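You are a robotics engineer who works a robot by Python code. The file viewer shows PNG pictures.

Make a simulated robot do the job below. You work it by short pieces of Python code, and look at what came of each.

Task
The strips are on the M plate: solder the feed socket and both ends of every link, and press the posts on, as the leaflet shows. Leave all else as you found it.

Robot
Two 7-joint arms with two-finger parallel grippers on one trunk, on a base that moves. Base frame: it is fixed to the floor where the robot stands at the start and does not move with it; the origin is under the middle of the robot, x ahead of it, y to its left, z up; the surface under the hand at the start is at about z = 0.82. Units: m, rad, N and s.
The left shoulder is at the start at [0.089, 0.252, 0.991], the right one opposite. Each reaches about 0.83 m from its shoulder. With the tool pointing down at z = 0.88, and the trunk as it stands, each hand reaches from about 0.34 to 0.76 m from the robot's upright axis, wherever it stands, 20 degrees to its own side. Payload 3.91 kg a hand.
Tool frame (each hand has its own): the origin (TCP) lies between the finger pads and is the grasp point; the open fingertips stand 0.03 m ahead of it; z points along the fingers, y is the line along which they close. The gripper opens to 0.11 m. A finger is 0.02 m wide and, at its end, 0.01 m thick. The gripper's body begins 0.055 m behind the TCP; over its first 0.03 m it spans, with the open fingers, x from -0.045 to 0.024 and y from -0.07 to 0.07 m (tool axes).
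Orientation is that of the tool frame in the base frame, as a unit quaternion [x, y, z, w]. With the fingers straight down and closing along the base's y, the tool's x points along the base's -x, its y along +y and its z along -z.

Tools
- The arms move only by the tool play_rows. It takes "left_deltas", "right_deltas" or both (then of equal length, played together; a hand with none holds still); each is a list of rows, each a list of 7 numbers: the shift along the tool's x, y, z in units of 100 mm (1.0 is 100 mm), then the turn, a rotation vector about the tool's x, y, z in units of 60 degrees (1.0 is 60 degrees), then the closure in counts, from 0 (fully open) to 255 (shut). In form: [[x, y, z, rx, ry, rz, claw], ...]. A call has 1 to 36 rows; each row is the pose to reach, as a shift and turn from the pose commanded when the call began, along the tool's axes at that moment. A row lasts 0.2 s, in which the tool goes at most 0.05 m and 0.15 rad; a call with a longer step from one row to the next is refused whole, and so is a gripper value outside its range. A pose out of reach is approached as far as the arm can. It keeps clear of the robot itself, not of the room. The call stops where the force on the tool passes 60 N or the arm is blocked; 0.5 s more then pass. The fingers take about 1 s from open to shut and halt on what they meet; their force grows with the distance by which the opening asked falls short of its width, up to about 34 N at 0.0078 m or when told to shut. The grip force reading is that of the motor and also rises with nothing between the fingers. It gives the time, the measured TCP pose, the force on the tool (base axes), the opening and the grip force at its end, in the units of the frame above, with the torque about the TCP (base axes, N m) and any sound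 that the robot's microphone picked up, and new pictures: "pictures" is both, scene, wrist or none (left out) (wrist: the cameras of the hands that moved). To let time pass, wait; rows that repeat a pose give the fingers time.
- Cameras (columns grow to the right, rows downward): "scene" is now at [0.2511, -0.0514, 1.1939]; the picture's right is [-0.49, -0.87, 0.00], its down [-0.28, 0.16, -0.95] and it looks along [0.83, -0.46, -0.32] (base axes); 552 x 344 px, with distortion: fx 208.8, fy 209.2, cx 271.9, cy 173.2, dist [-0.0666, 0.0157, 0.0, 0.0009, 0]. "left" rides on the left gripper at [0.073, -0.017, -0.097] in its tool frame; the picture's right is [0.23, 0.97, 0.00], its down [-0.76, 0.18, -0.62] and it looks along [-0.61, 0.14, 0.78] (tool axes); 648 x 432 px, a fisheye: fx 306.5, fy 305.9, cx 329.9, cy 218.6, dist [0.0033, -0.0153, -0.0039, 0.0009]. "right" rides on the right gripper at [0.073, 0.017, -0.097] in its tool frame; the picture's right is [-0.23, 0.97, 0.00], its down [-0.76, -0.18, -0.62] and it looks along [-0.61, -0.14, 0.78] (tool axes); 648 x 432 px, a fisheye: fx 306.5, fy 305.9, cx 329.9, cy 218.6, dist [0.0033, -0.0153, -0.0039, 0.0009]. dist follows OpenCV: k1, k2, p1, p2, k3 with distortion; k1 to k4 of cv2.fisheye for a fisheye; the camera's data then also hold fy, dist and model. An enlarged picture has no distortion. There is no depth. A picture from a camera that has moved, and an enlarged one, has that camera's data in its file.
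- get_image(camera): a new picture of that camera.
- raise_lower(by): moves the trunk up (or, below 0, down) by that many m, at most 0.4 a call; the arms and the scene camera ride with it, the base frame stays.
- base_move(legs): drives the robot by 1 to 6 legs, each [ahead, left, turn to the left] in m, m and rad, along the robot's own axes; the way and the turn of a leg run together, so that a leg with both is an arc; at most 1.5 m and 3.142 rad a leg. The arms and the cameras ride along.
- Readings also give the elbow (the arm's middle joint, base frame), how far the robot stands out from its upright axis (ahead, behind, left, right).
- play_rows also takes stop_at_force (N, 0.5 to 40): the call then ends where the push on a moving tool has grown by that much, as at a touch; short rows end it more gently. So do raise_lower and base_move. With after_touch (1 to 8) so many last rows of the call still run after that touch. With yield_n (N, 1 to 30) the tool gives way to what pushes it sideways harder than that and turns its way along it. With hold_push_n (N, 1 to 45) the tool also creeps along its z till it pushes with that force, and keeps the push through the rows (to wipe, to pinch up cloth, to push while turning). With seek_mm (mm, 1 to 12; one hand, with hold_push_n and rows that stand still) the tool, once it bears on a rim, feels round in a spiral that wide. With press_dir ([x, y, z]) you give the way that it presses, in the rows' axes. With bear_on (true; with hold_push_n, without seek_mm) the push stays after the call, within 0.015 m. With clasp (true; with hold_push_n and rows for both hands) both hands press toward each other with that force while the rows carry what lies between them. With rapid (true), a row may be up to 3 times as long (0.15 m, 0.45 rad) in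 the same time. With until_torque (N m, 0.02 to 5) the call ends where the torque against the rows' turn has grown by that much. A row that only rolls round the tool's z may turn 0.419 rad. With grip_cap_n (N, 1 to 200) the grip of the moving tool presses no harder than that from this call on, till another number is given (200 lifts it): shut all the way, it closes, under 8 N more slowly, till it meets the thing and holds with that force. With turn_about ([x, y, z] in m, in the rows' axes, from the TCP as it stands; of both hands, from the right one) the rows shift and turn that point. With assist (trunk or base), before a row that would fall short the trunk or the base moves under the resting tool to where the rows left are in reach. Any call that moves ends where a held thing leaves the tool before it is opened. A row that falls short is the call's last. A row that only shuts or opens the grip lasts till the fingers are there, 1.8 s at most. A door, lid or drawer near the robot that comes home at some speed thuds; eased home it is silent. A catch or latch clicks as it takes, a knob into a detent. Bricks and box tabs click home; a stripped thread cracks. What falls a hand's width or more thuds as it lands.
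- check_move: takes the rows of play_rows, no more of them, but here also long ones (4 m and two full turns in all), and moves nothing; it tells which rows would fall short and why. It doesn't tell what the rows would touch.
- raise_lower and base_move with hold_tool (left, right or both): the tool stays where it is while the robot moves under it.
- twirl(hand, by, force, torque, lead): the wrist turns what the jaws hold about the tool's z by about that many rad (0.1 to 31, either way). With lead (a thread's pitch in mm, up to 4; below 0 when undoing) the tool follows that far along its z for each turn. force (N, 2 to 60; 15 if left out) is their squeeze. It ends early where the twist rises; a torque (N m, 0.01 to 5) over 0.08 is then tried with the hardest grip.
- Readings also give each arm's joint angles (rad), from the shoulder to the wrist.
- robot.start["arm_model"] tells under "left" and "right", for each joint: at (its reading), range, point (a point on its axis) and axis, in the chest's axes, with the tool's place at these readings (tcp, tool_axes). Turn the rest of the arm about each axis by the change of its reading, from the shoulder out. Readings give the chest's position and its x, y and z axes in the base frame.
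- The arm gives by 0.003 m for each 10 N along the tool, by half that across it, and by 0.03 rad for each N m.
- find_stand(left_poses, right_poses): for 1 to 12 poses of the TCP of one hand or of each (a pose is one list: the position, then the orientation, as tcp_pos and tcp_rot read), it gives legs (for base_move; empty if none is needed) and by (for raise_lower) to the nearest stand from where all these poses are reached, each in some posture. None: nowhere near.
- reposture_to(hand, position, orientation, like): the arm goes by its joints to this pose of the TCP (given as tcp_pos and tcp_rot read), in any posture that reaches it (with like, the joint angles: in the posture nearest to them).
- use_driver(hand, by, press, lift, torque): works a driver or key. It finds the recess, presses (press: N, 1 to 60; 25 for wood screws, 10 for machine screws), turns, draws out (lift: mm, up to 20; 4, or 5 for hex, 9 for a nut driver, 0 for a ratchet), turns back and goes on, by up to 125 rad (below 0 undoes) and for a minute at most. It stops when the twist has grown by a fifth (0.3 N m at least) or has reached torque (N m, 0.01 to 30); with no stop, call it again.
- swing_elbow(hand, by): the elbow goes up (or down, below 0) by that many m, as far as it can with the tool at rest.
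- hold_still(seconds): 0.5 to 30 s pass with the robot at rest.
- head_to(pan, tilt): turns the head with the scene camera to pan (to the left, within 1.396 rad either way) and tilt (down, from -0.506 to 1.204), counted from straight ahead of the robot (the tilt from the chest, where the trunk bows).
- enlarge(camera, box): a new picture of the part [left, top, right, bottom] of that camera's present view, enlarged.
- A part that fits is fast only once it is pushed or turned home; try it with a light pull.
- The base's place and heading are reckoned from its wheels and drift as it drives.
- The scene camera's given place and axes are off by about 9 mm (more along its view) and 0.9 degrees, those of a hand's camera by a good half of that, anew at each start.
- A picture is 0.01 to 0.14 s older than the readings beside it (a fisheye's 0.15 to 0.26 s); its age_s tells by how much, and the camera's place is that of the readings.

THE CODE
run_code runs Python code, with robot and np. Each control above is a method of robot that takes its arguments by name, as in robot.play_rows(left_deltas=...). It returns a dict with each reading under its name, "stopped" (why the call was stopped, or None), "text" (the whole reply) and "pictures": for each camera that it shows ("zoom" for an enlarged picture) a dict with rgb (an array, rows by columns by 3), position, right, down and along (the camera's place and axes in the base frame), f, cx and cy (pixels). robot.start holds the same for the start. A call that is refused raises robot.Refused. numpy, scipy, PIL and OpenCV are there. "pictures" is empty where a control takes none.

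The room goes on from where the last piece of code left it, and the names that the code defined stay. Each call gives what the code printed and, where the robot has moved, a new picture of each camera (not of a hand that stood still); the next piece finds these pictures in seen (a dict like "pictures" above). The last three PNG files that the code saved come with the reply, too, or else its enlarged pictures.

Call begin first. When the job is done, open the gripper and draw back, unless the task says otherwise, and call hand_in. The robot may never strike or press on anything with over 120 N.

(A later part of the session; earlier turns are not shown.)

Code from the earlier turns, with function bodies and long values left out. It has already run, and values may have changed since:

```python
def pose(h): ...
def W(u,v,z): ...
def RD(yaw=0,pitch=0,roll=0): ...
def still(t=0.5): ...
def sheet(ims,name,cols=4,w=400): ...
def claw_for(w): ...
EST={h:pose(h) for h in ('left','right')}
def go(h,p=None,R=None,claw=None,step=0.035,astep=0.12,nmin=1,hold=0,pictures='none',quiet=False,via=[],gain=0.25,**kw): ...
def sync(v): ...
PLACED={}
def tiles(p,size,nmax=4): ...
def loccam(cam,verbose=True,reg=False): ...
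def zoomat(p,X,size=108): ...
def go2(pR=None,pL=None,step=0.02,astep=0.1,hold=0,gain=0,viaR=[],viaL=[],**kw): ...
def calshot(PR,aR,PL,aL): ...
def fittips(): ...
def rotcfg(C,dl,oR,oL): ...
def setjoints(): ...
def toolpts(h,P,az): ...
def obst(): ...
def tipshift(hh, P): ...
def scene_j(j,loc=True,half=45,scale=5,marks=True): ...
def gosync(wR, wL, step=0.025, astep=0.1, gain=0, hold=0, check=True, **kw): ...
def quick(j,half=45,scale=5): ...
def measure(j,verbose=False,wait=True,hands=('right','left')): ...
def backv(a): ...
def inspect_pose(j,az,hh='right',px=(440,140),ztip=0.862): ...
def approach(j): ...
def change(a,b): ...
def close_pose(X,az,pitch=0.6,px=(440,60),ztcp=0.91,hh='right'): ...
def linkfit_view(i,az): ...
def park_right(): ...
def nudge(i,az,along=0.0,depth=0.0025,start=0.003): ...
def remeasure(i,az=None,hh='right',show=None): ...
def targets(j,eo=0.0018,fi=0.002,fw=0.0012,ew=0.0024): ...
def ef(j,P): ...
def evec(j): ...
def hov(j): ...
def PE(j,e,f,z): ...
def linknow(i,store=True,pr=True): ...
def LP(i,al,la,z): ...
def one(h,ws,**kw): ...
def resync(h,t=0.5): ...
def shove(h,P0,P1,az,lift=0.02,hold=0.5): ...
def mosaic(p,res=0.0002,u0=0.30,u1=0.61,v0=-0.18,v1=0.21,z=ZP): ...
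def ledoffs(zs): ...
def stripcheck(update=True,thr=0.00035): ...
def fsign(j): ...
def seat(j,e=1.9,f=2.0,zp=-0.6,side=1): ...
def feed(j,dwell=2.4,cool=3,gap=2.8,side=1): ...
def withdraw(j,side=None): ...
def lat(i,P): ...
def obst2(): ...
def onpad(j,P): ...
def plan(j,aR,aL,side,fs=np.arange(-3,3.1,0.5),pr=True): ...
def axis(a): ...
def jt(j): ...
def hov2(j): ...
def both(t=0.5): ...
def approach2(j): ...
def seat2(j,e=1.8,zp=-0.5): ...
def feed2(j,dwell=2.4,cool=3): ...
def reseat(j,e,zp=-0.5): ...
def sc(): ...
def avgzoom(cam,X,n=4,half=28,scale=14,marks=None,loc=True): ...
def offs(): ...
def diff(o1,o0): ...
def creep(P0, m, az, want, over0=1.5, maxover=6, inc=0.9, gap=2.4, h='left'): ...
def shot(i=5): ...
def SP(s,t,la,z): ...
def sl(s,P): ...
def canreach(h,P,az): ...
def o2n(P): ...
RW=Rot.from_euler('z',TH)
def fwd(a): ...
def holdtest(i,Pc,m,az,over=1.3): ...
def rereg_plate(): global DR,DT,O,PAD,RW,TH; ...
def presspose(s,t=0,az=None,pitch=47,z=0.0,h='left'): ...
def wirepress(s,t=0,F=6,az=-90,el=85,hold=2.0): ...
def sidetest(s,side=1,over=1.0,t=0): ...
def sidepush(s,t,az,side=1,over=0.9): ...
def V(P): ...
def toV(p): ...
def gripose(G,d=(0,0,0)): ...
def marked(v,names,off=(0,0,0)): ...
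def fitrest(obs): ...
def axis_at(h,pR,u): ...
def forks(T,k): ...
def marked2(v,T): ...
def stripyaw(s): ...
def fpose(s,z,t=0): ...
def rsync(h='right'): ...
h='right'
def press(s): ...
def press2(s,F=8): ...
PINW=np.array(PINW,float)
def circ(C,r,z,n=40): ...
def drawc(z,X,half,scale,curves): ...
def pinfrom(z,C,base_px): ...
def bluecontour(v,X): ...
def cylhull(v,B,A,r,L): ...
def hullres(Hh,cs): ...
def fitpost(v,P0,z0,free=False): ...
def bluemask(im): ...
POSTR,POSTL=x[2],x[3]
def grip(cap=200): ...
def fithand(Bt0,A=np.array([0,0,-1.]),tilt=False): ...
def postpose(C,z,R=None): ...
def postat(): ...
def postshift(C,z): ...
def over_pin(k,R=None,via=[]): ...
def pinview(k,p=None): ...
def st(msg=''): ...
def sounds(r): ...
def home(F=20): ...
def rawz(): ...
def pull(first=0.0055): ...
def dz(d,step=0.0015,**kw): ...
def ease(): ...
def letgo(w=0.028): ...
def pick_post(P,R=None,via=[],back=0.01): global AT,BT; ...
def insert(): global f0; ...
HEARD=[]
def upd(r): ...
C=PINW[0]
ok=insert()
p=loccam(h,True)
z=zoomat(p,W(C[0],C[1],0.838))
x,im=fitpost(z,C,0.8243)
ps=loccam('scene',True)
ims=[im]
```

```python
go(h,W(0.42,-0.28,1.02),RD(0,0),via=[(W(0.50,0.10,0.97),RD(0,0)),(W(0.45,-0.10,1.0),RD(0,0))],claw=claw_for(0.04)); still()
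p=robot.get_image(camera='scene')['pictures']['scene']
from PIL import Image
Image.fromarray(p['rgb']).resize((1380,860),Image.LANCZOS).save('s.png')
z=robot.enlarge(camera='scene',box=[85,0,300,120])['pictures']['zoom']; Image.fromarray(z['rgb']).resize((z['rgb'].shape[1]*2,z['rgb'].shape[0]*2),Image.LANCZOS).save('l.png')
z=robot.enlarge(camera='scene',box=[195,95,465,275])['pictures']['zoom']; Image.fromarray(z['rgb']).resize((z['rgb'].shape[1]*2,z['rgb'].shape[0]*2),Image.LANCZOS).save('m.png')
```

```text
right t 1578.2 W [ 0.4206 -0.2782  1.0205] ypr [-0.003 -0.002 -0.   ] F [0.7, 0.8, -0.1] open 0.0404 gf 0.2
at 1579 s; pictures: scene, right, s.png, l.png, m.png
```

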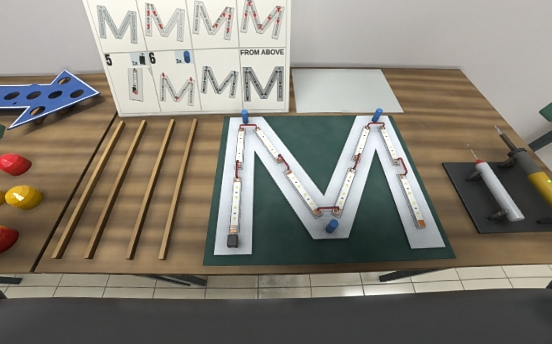

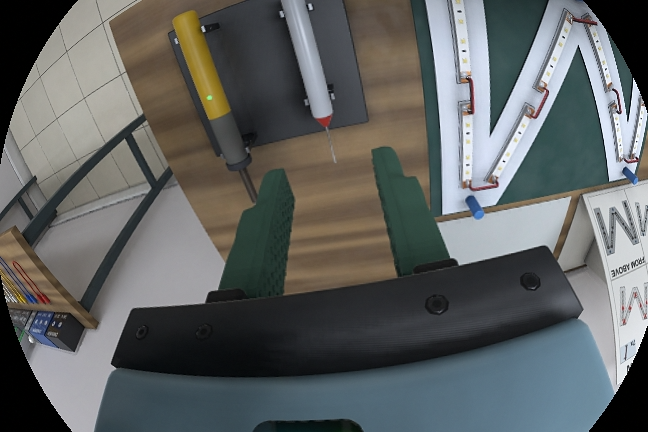

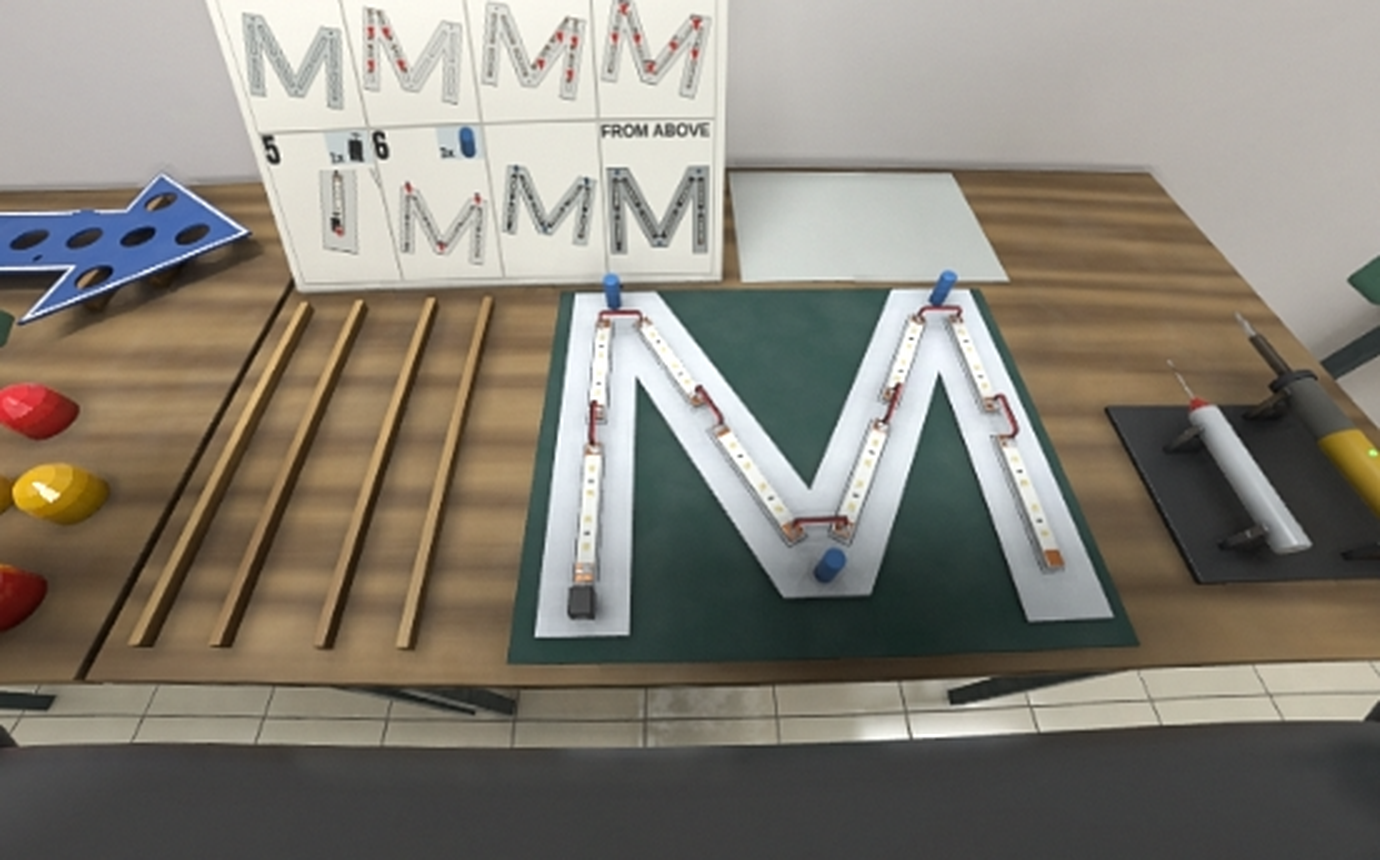

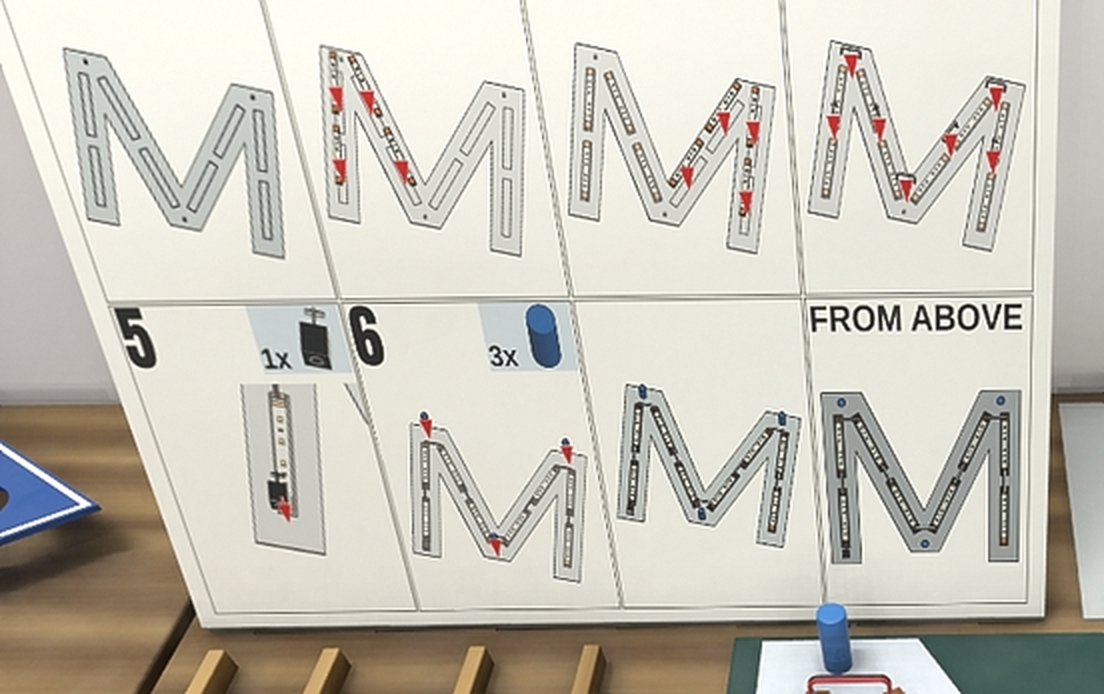

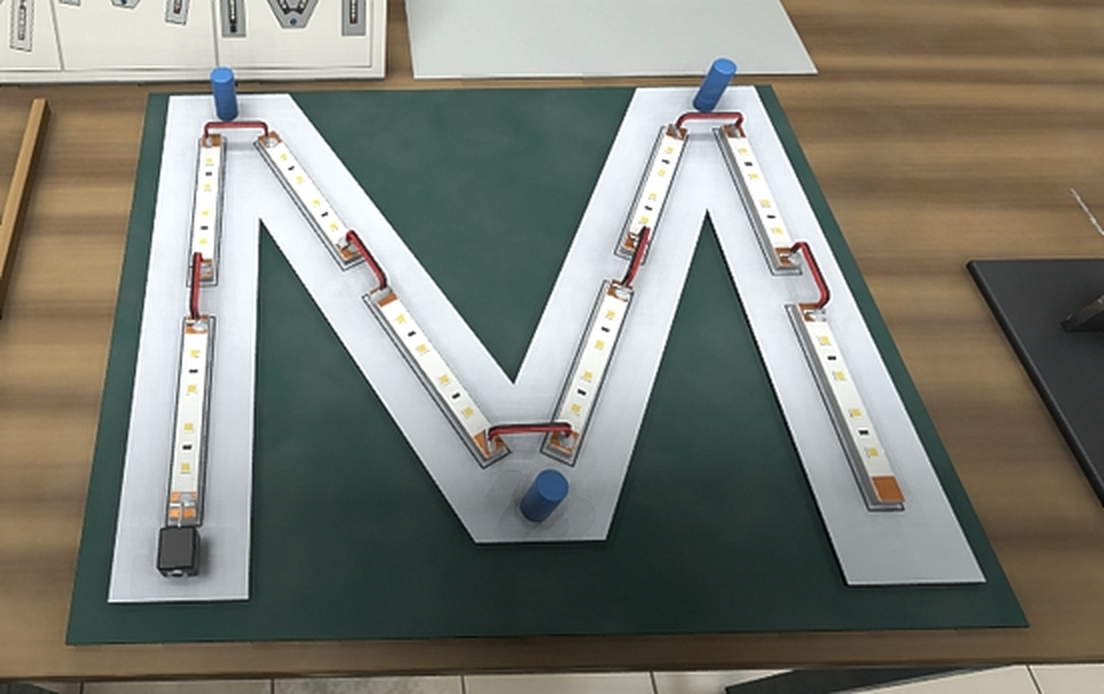

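```python
Image.fromarray(robot.start['pictures']['scene']['rgb']).resize((1380,860),Image.LANCZOS).save('s0.png')
print(list(robot.start['pictures'].keys()))
sc()
```

```text
['scene', 'right', 'left']
 strips: {4: ([0.6, 0.1], [0.2, -0.6])} hidden []
at 1579 s; pictures: s0.png
```

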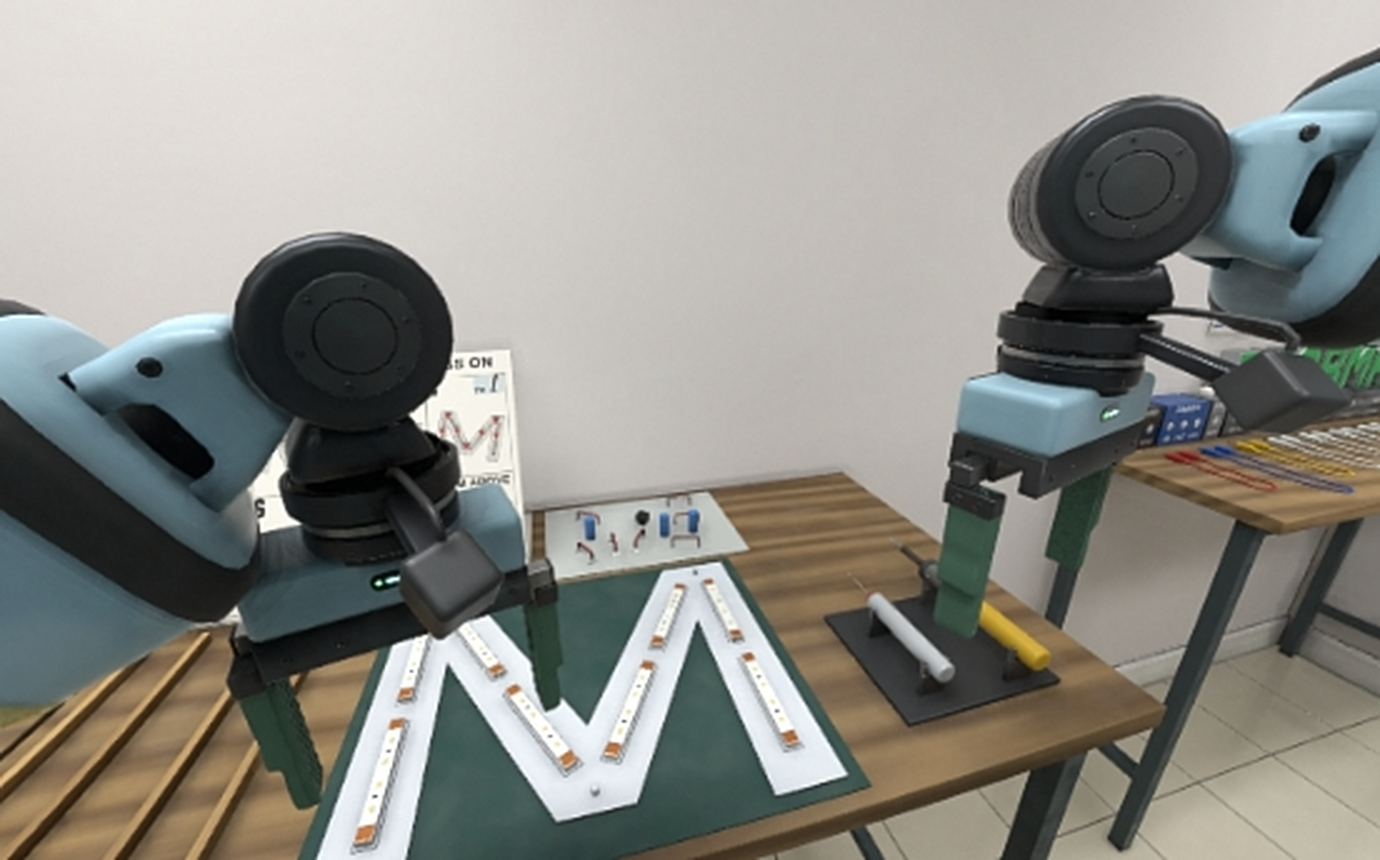

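```python
print(list(PLACED.keys()) if hasattr(PLACED,'keys') else len(PLACED))
ims=[]
for i in range(7):
    try:
        x,im=linknow(i,store=False); ims.append(im)
    except Exception as e: print(i,e)
p=loccam('scene',False)
z=robot.enlarge(camera='scene',box=[205,212,265,252])['pictures']['zoom']; ims.append(z['rgb'])
sheet(ims,'a.png',4,480)
Image.fromarray(robot.start['pictures']['right']['rgb']).resize((1296,864),Image.LANCZOS).save('r0.png')
```

```text
[0, 2, 4, 5, 1, 6, 3]
link 0 along 1.55 lateral 0.32 yaw 0.8
link 1 along 1.81 lateral 0.57 yaw -0.2
link 2 along 1.65 lateral -0.91 yaw -1.0
link 3 along 0.10 lateral -0.49 yaw -0.2
link 4 along 1.77 lateral -1.24 yaw -1.0
link 5 along -0.35 lateral 0.01 yaw -1.2
link 6 along 0.29 lateral -1.26 yaw 0.4
at 1579 s; pictures: a.png, r0.png
```

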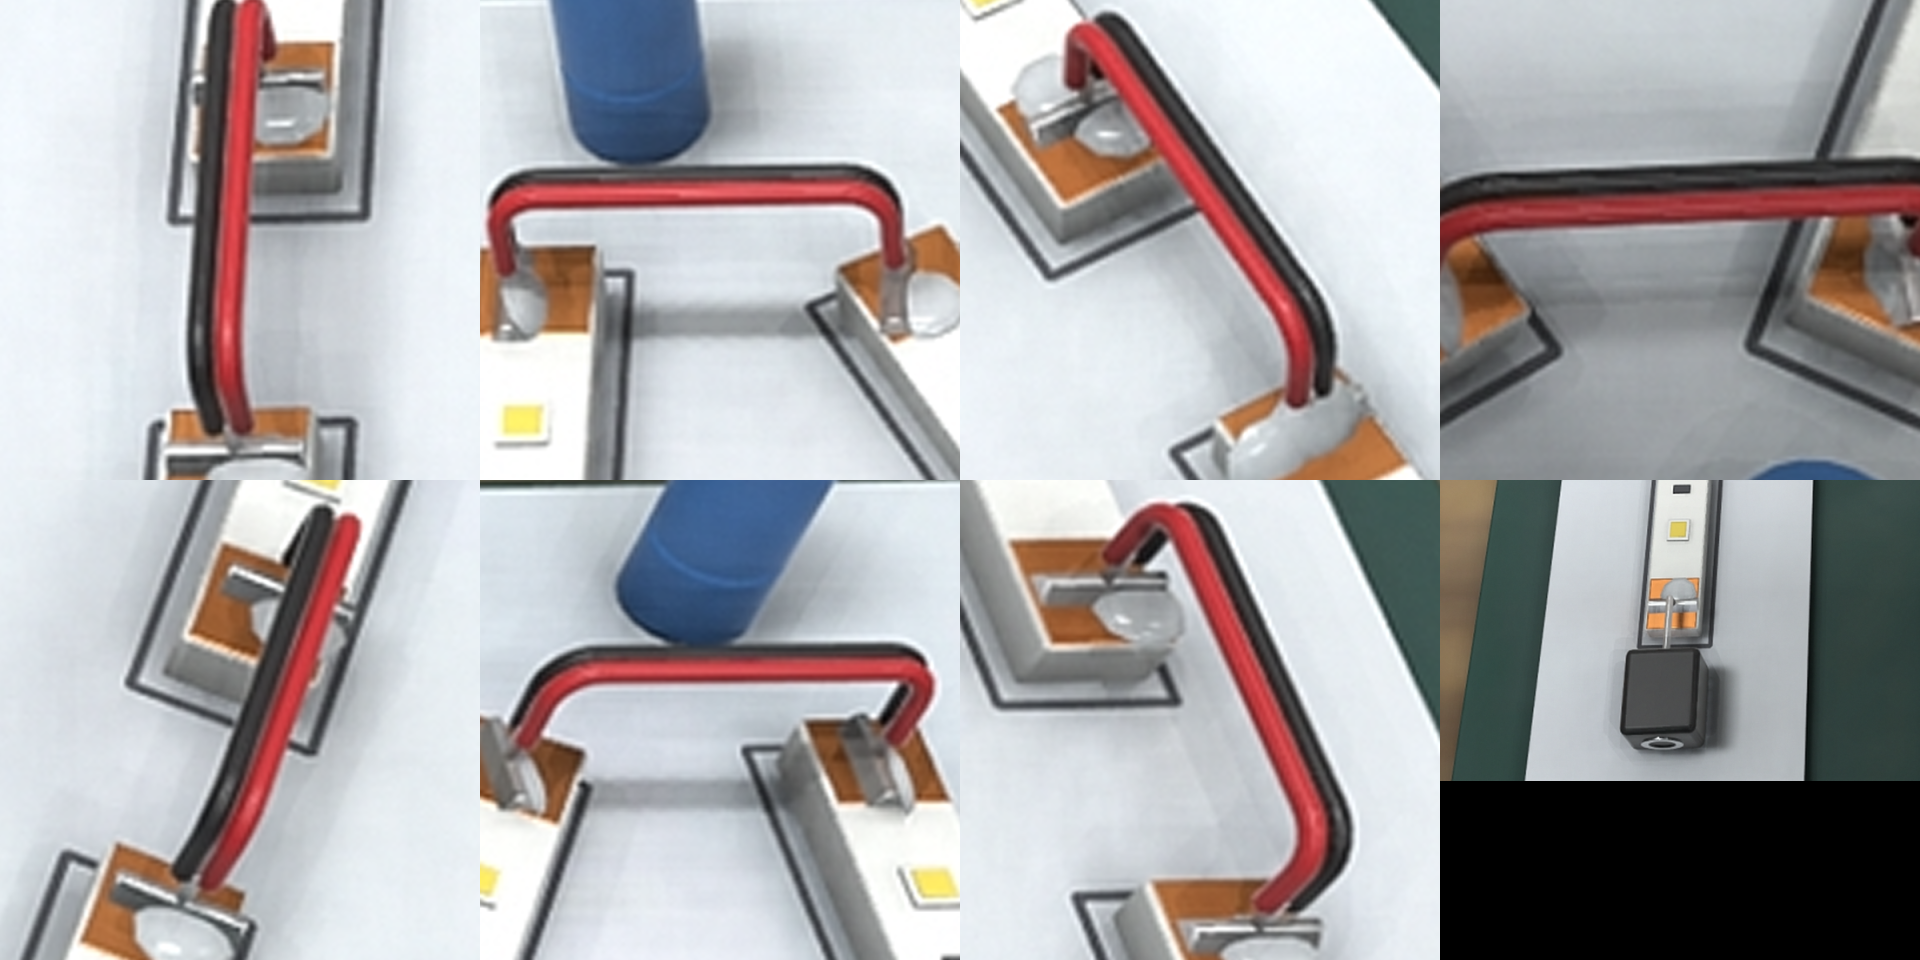

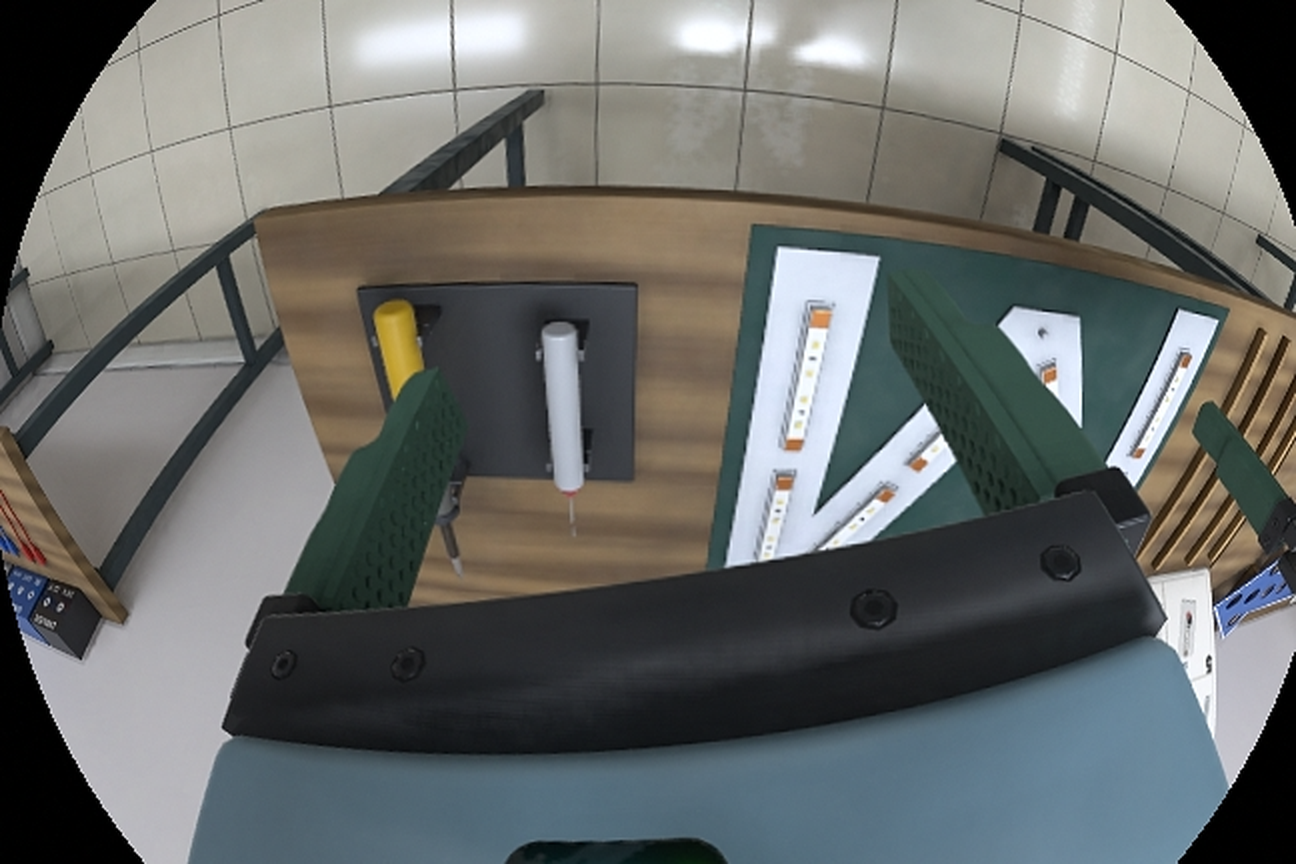

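```python
EST['left']=pose('left'); EST['right']=pose('right')
go('right',W(0.37,-0.30,1.06),RD(0,0),claw=0,hold=4)
pl,Rl=pose('left'); go('left',pl+RW.apply([-0.04,0,0.05]),Rl,claw=0,hold=4)
r=still(3); print(r['left_opening'],r['right_opening'],HEARD[-3:])
sc()
p=robot.get_image(camera='scene')['pictures']['scene']
Image.fromarray(p['rgb']).resize((1380,860),Image.LANCZOS).save('s.png')
```

```text
right t 1579.5 W [ 0.3879 -0.2917  1.0447] ypr [-0.001  0.007  0.005] F [0.2, -0.4, 0.2] open 0.1095 gf 0.1 
   >> right hand out of reach, approached as far as the arm can: row 2 (row 2: joint 1, 6 at its end (1 is at the shoulder); short by 0.026 m and 0.0 rad)
left t 1580.9 W [0.3863 0.5187 1.0489] ypr [ 0.002  0.304 -0.002] F [0.6, -0.9, -0.2] open 0.1101 gf 0.0 
0.1101 0.1095 [(1551.7, 'heard: snap')]
 strips: {4: ([0.7, 0.1], [0.3, -0.5])} hidden []
at 1584 s; pictures: scene, right, left, s.png
```

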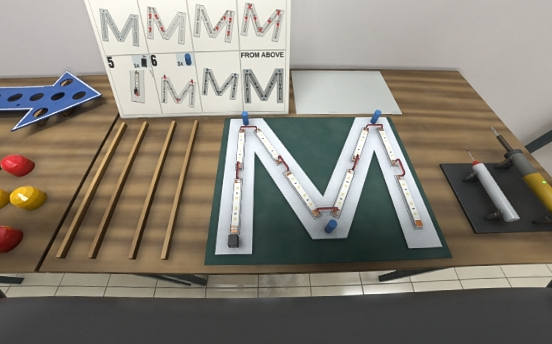

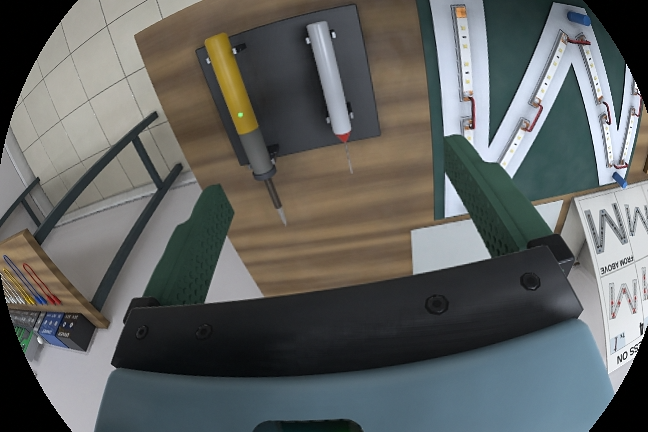

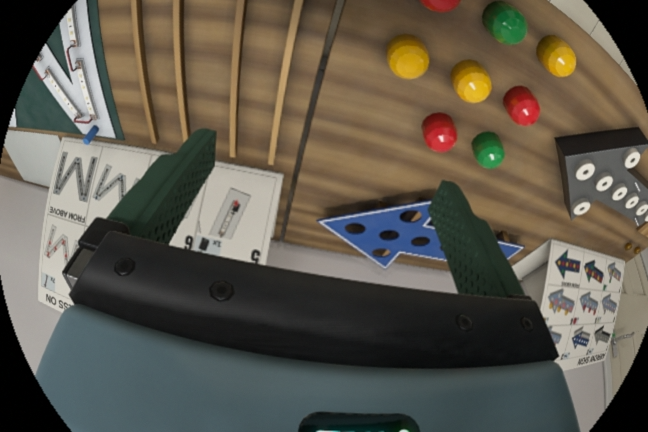

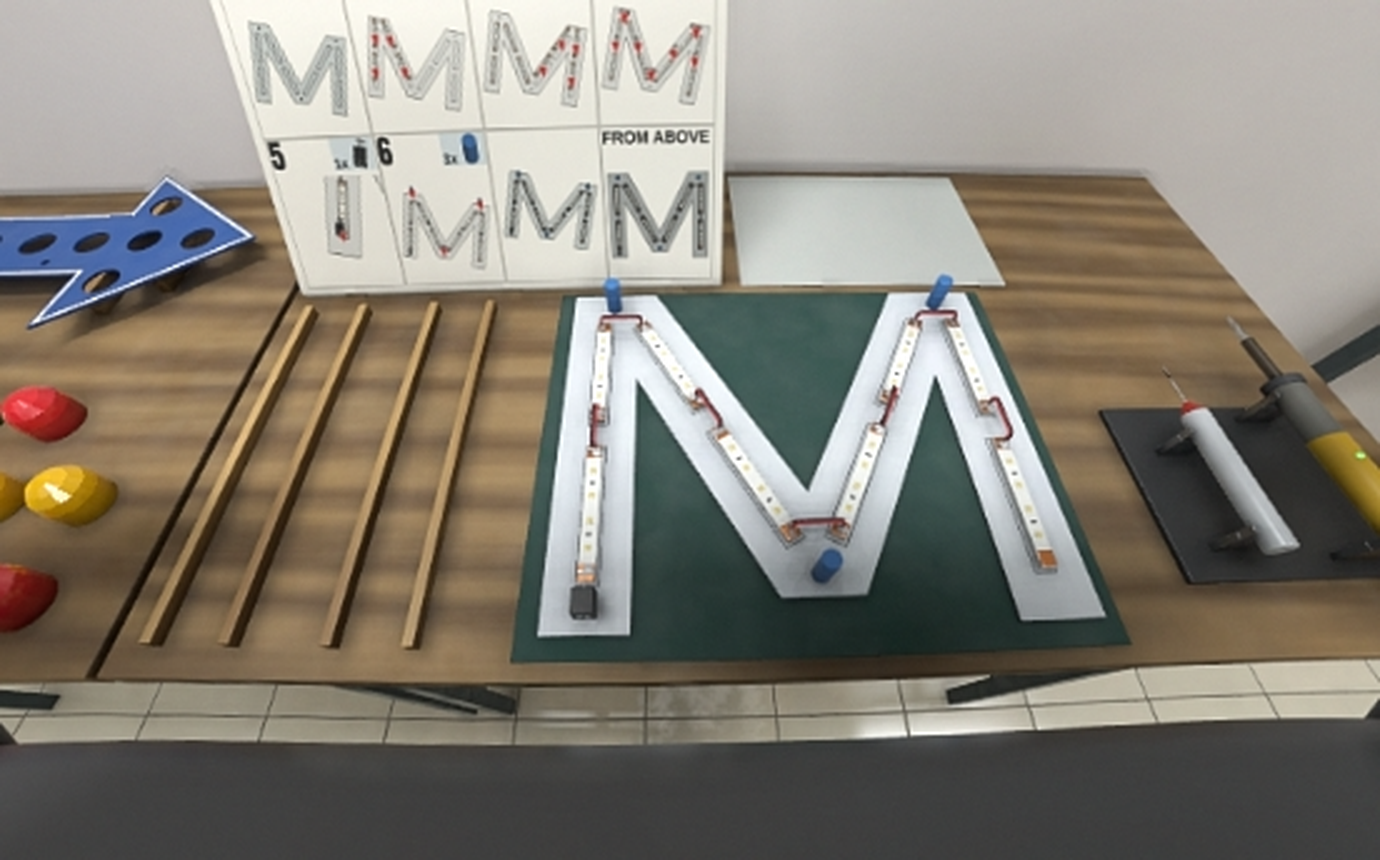

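Request:
hand_in()

```text
Handed in.
```

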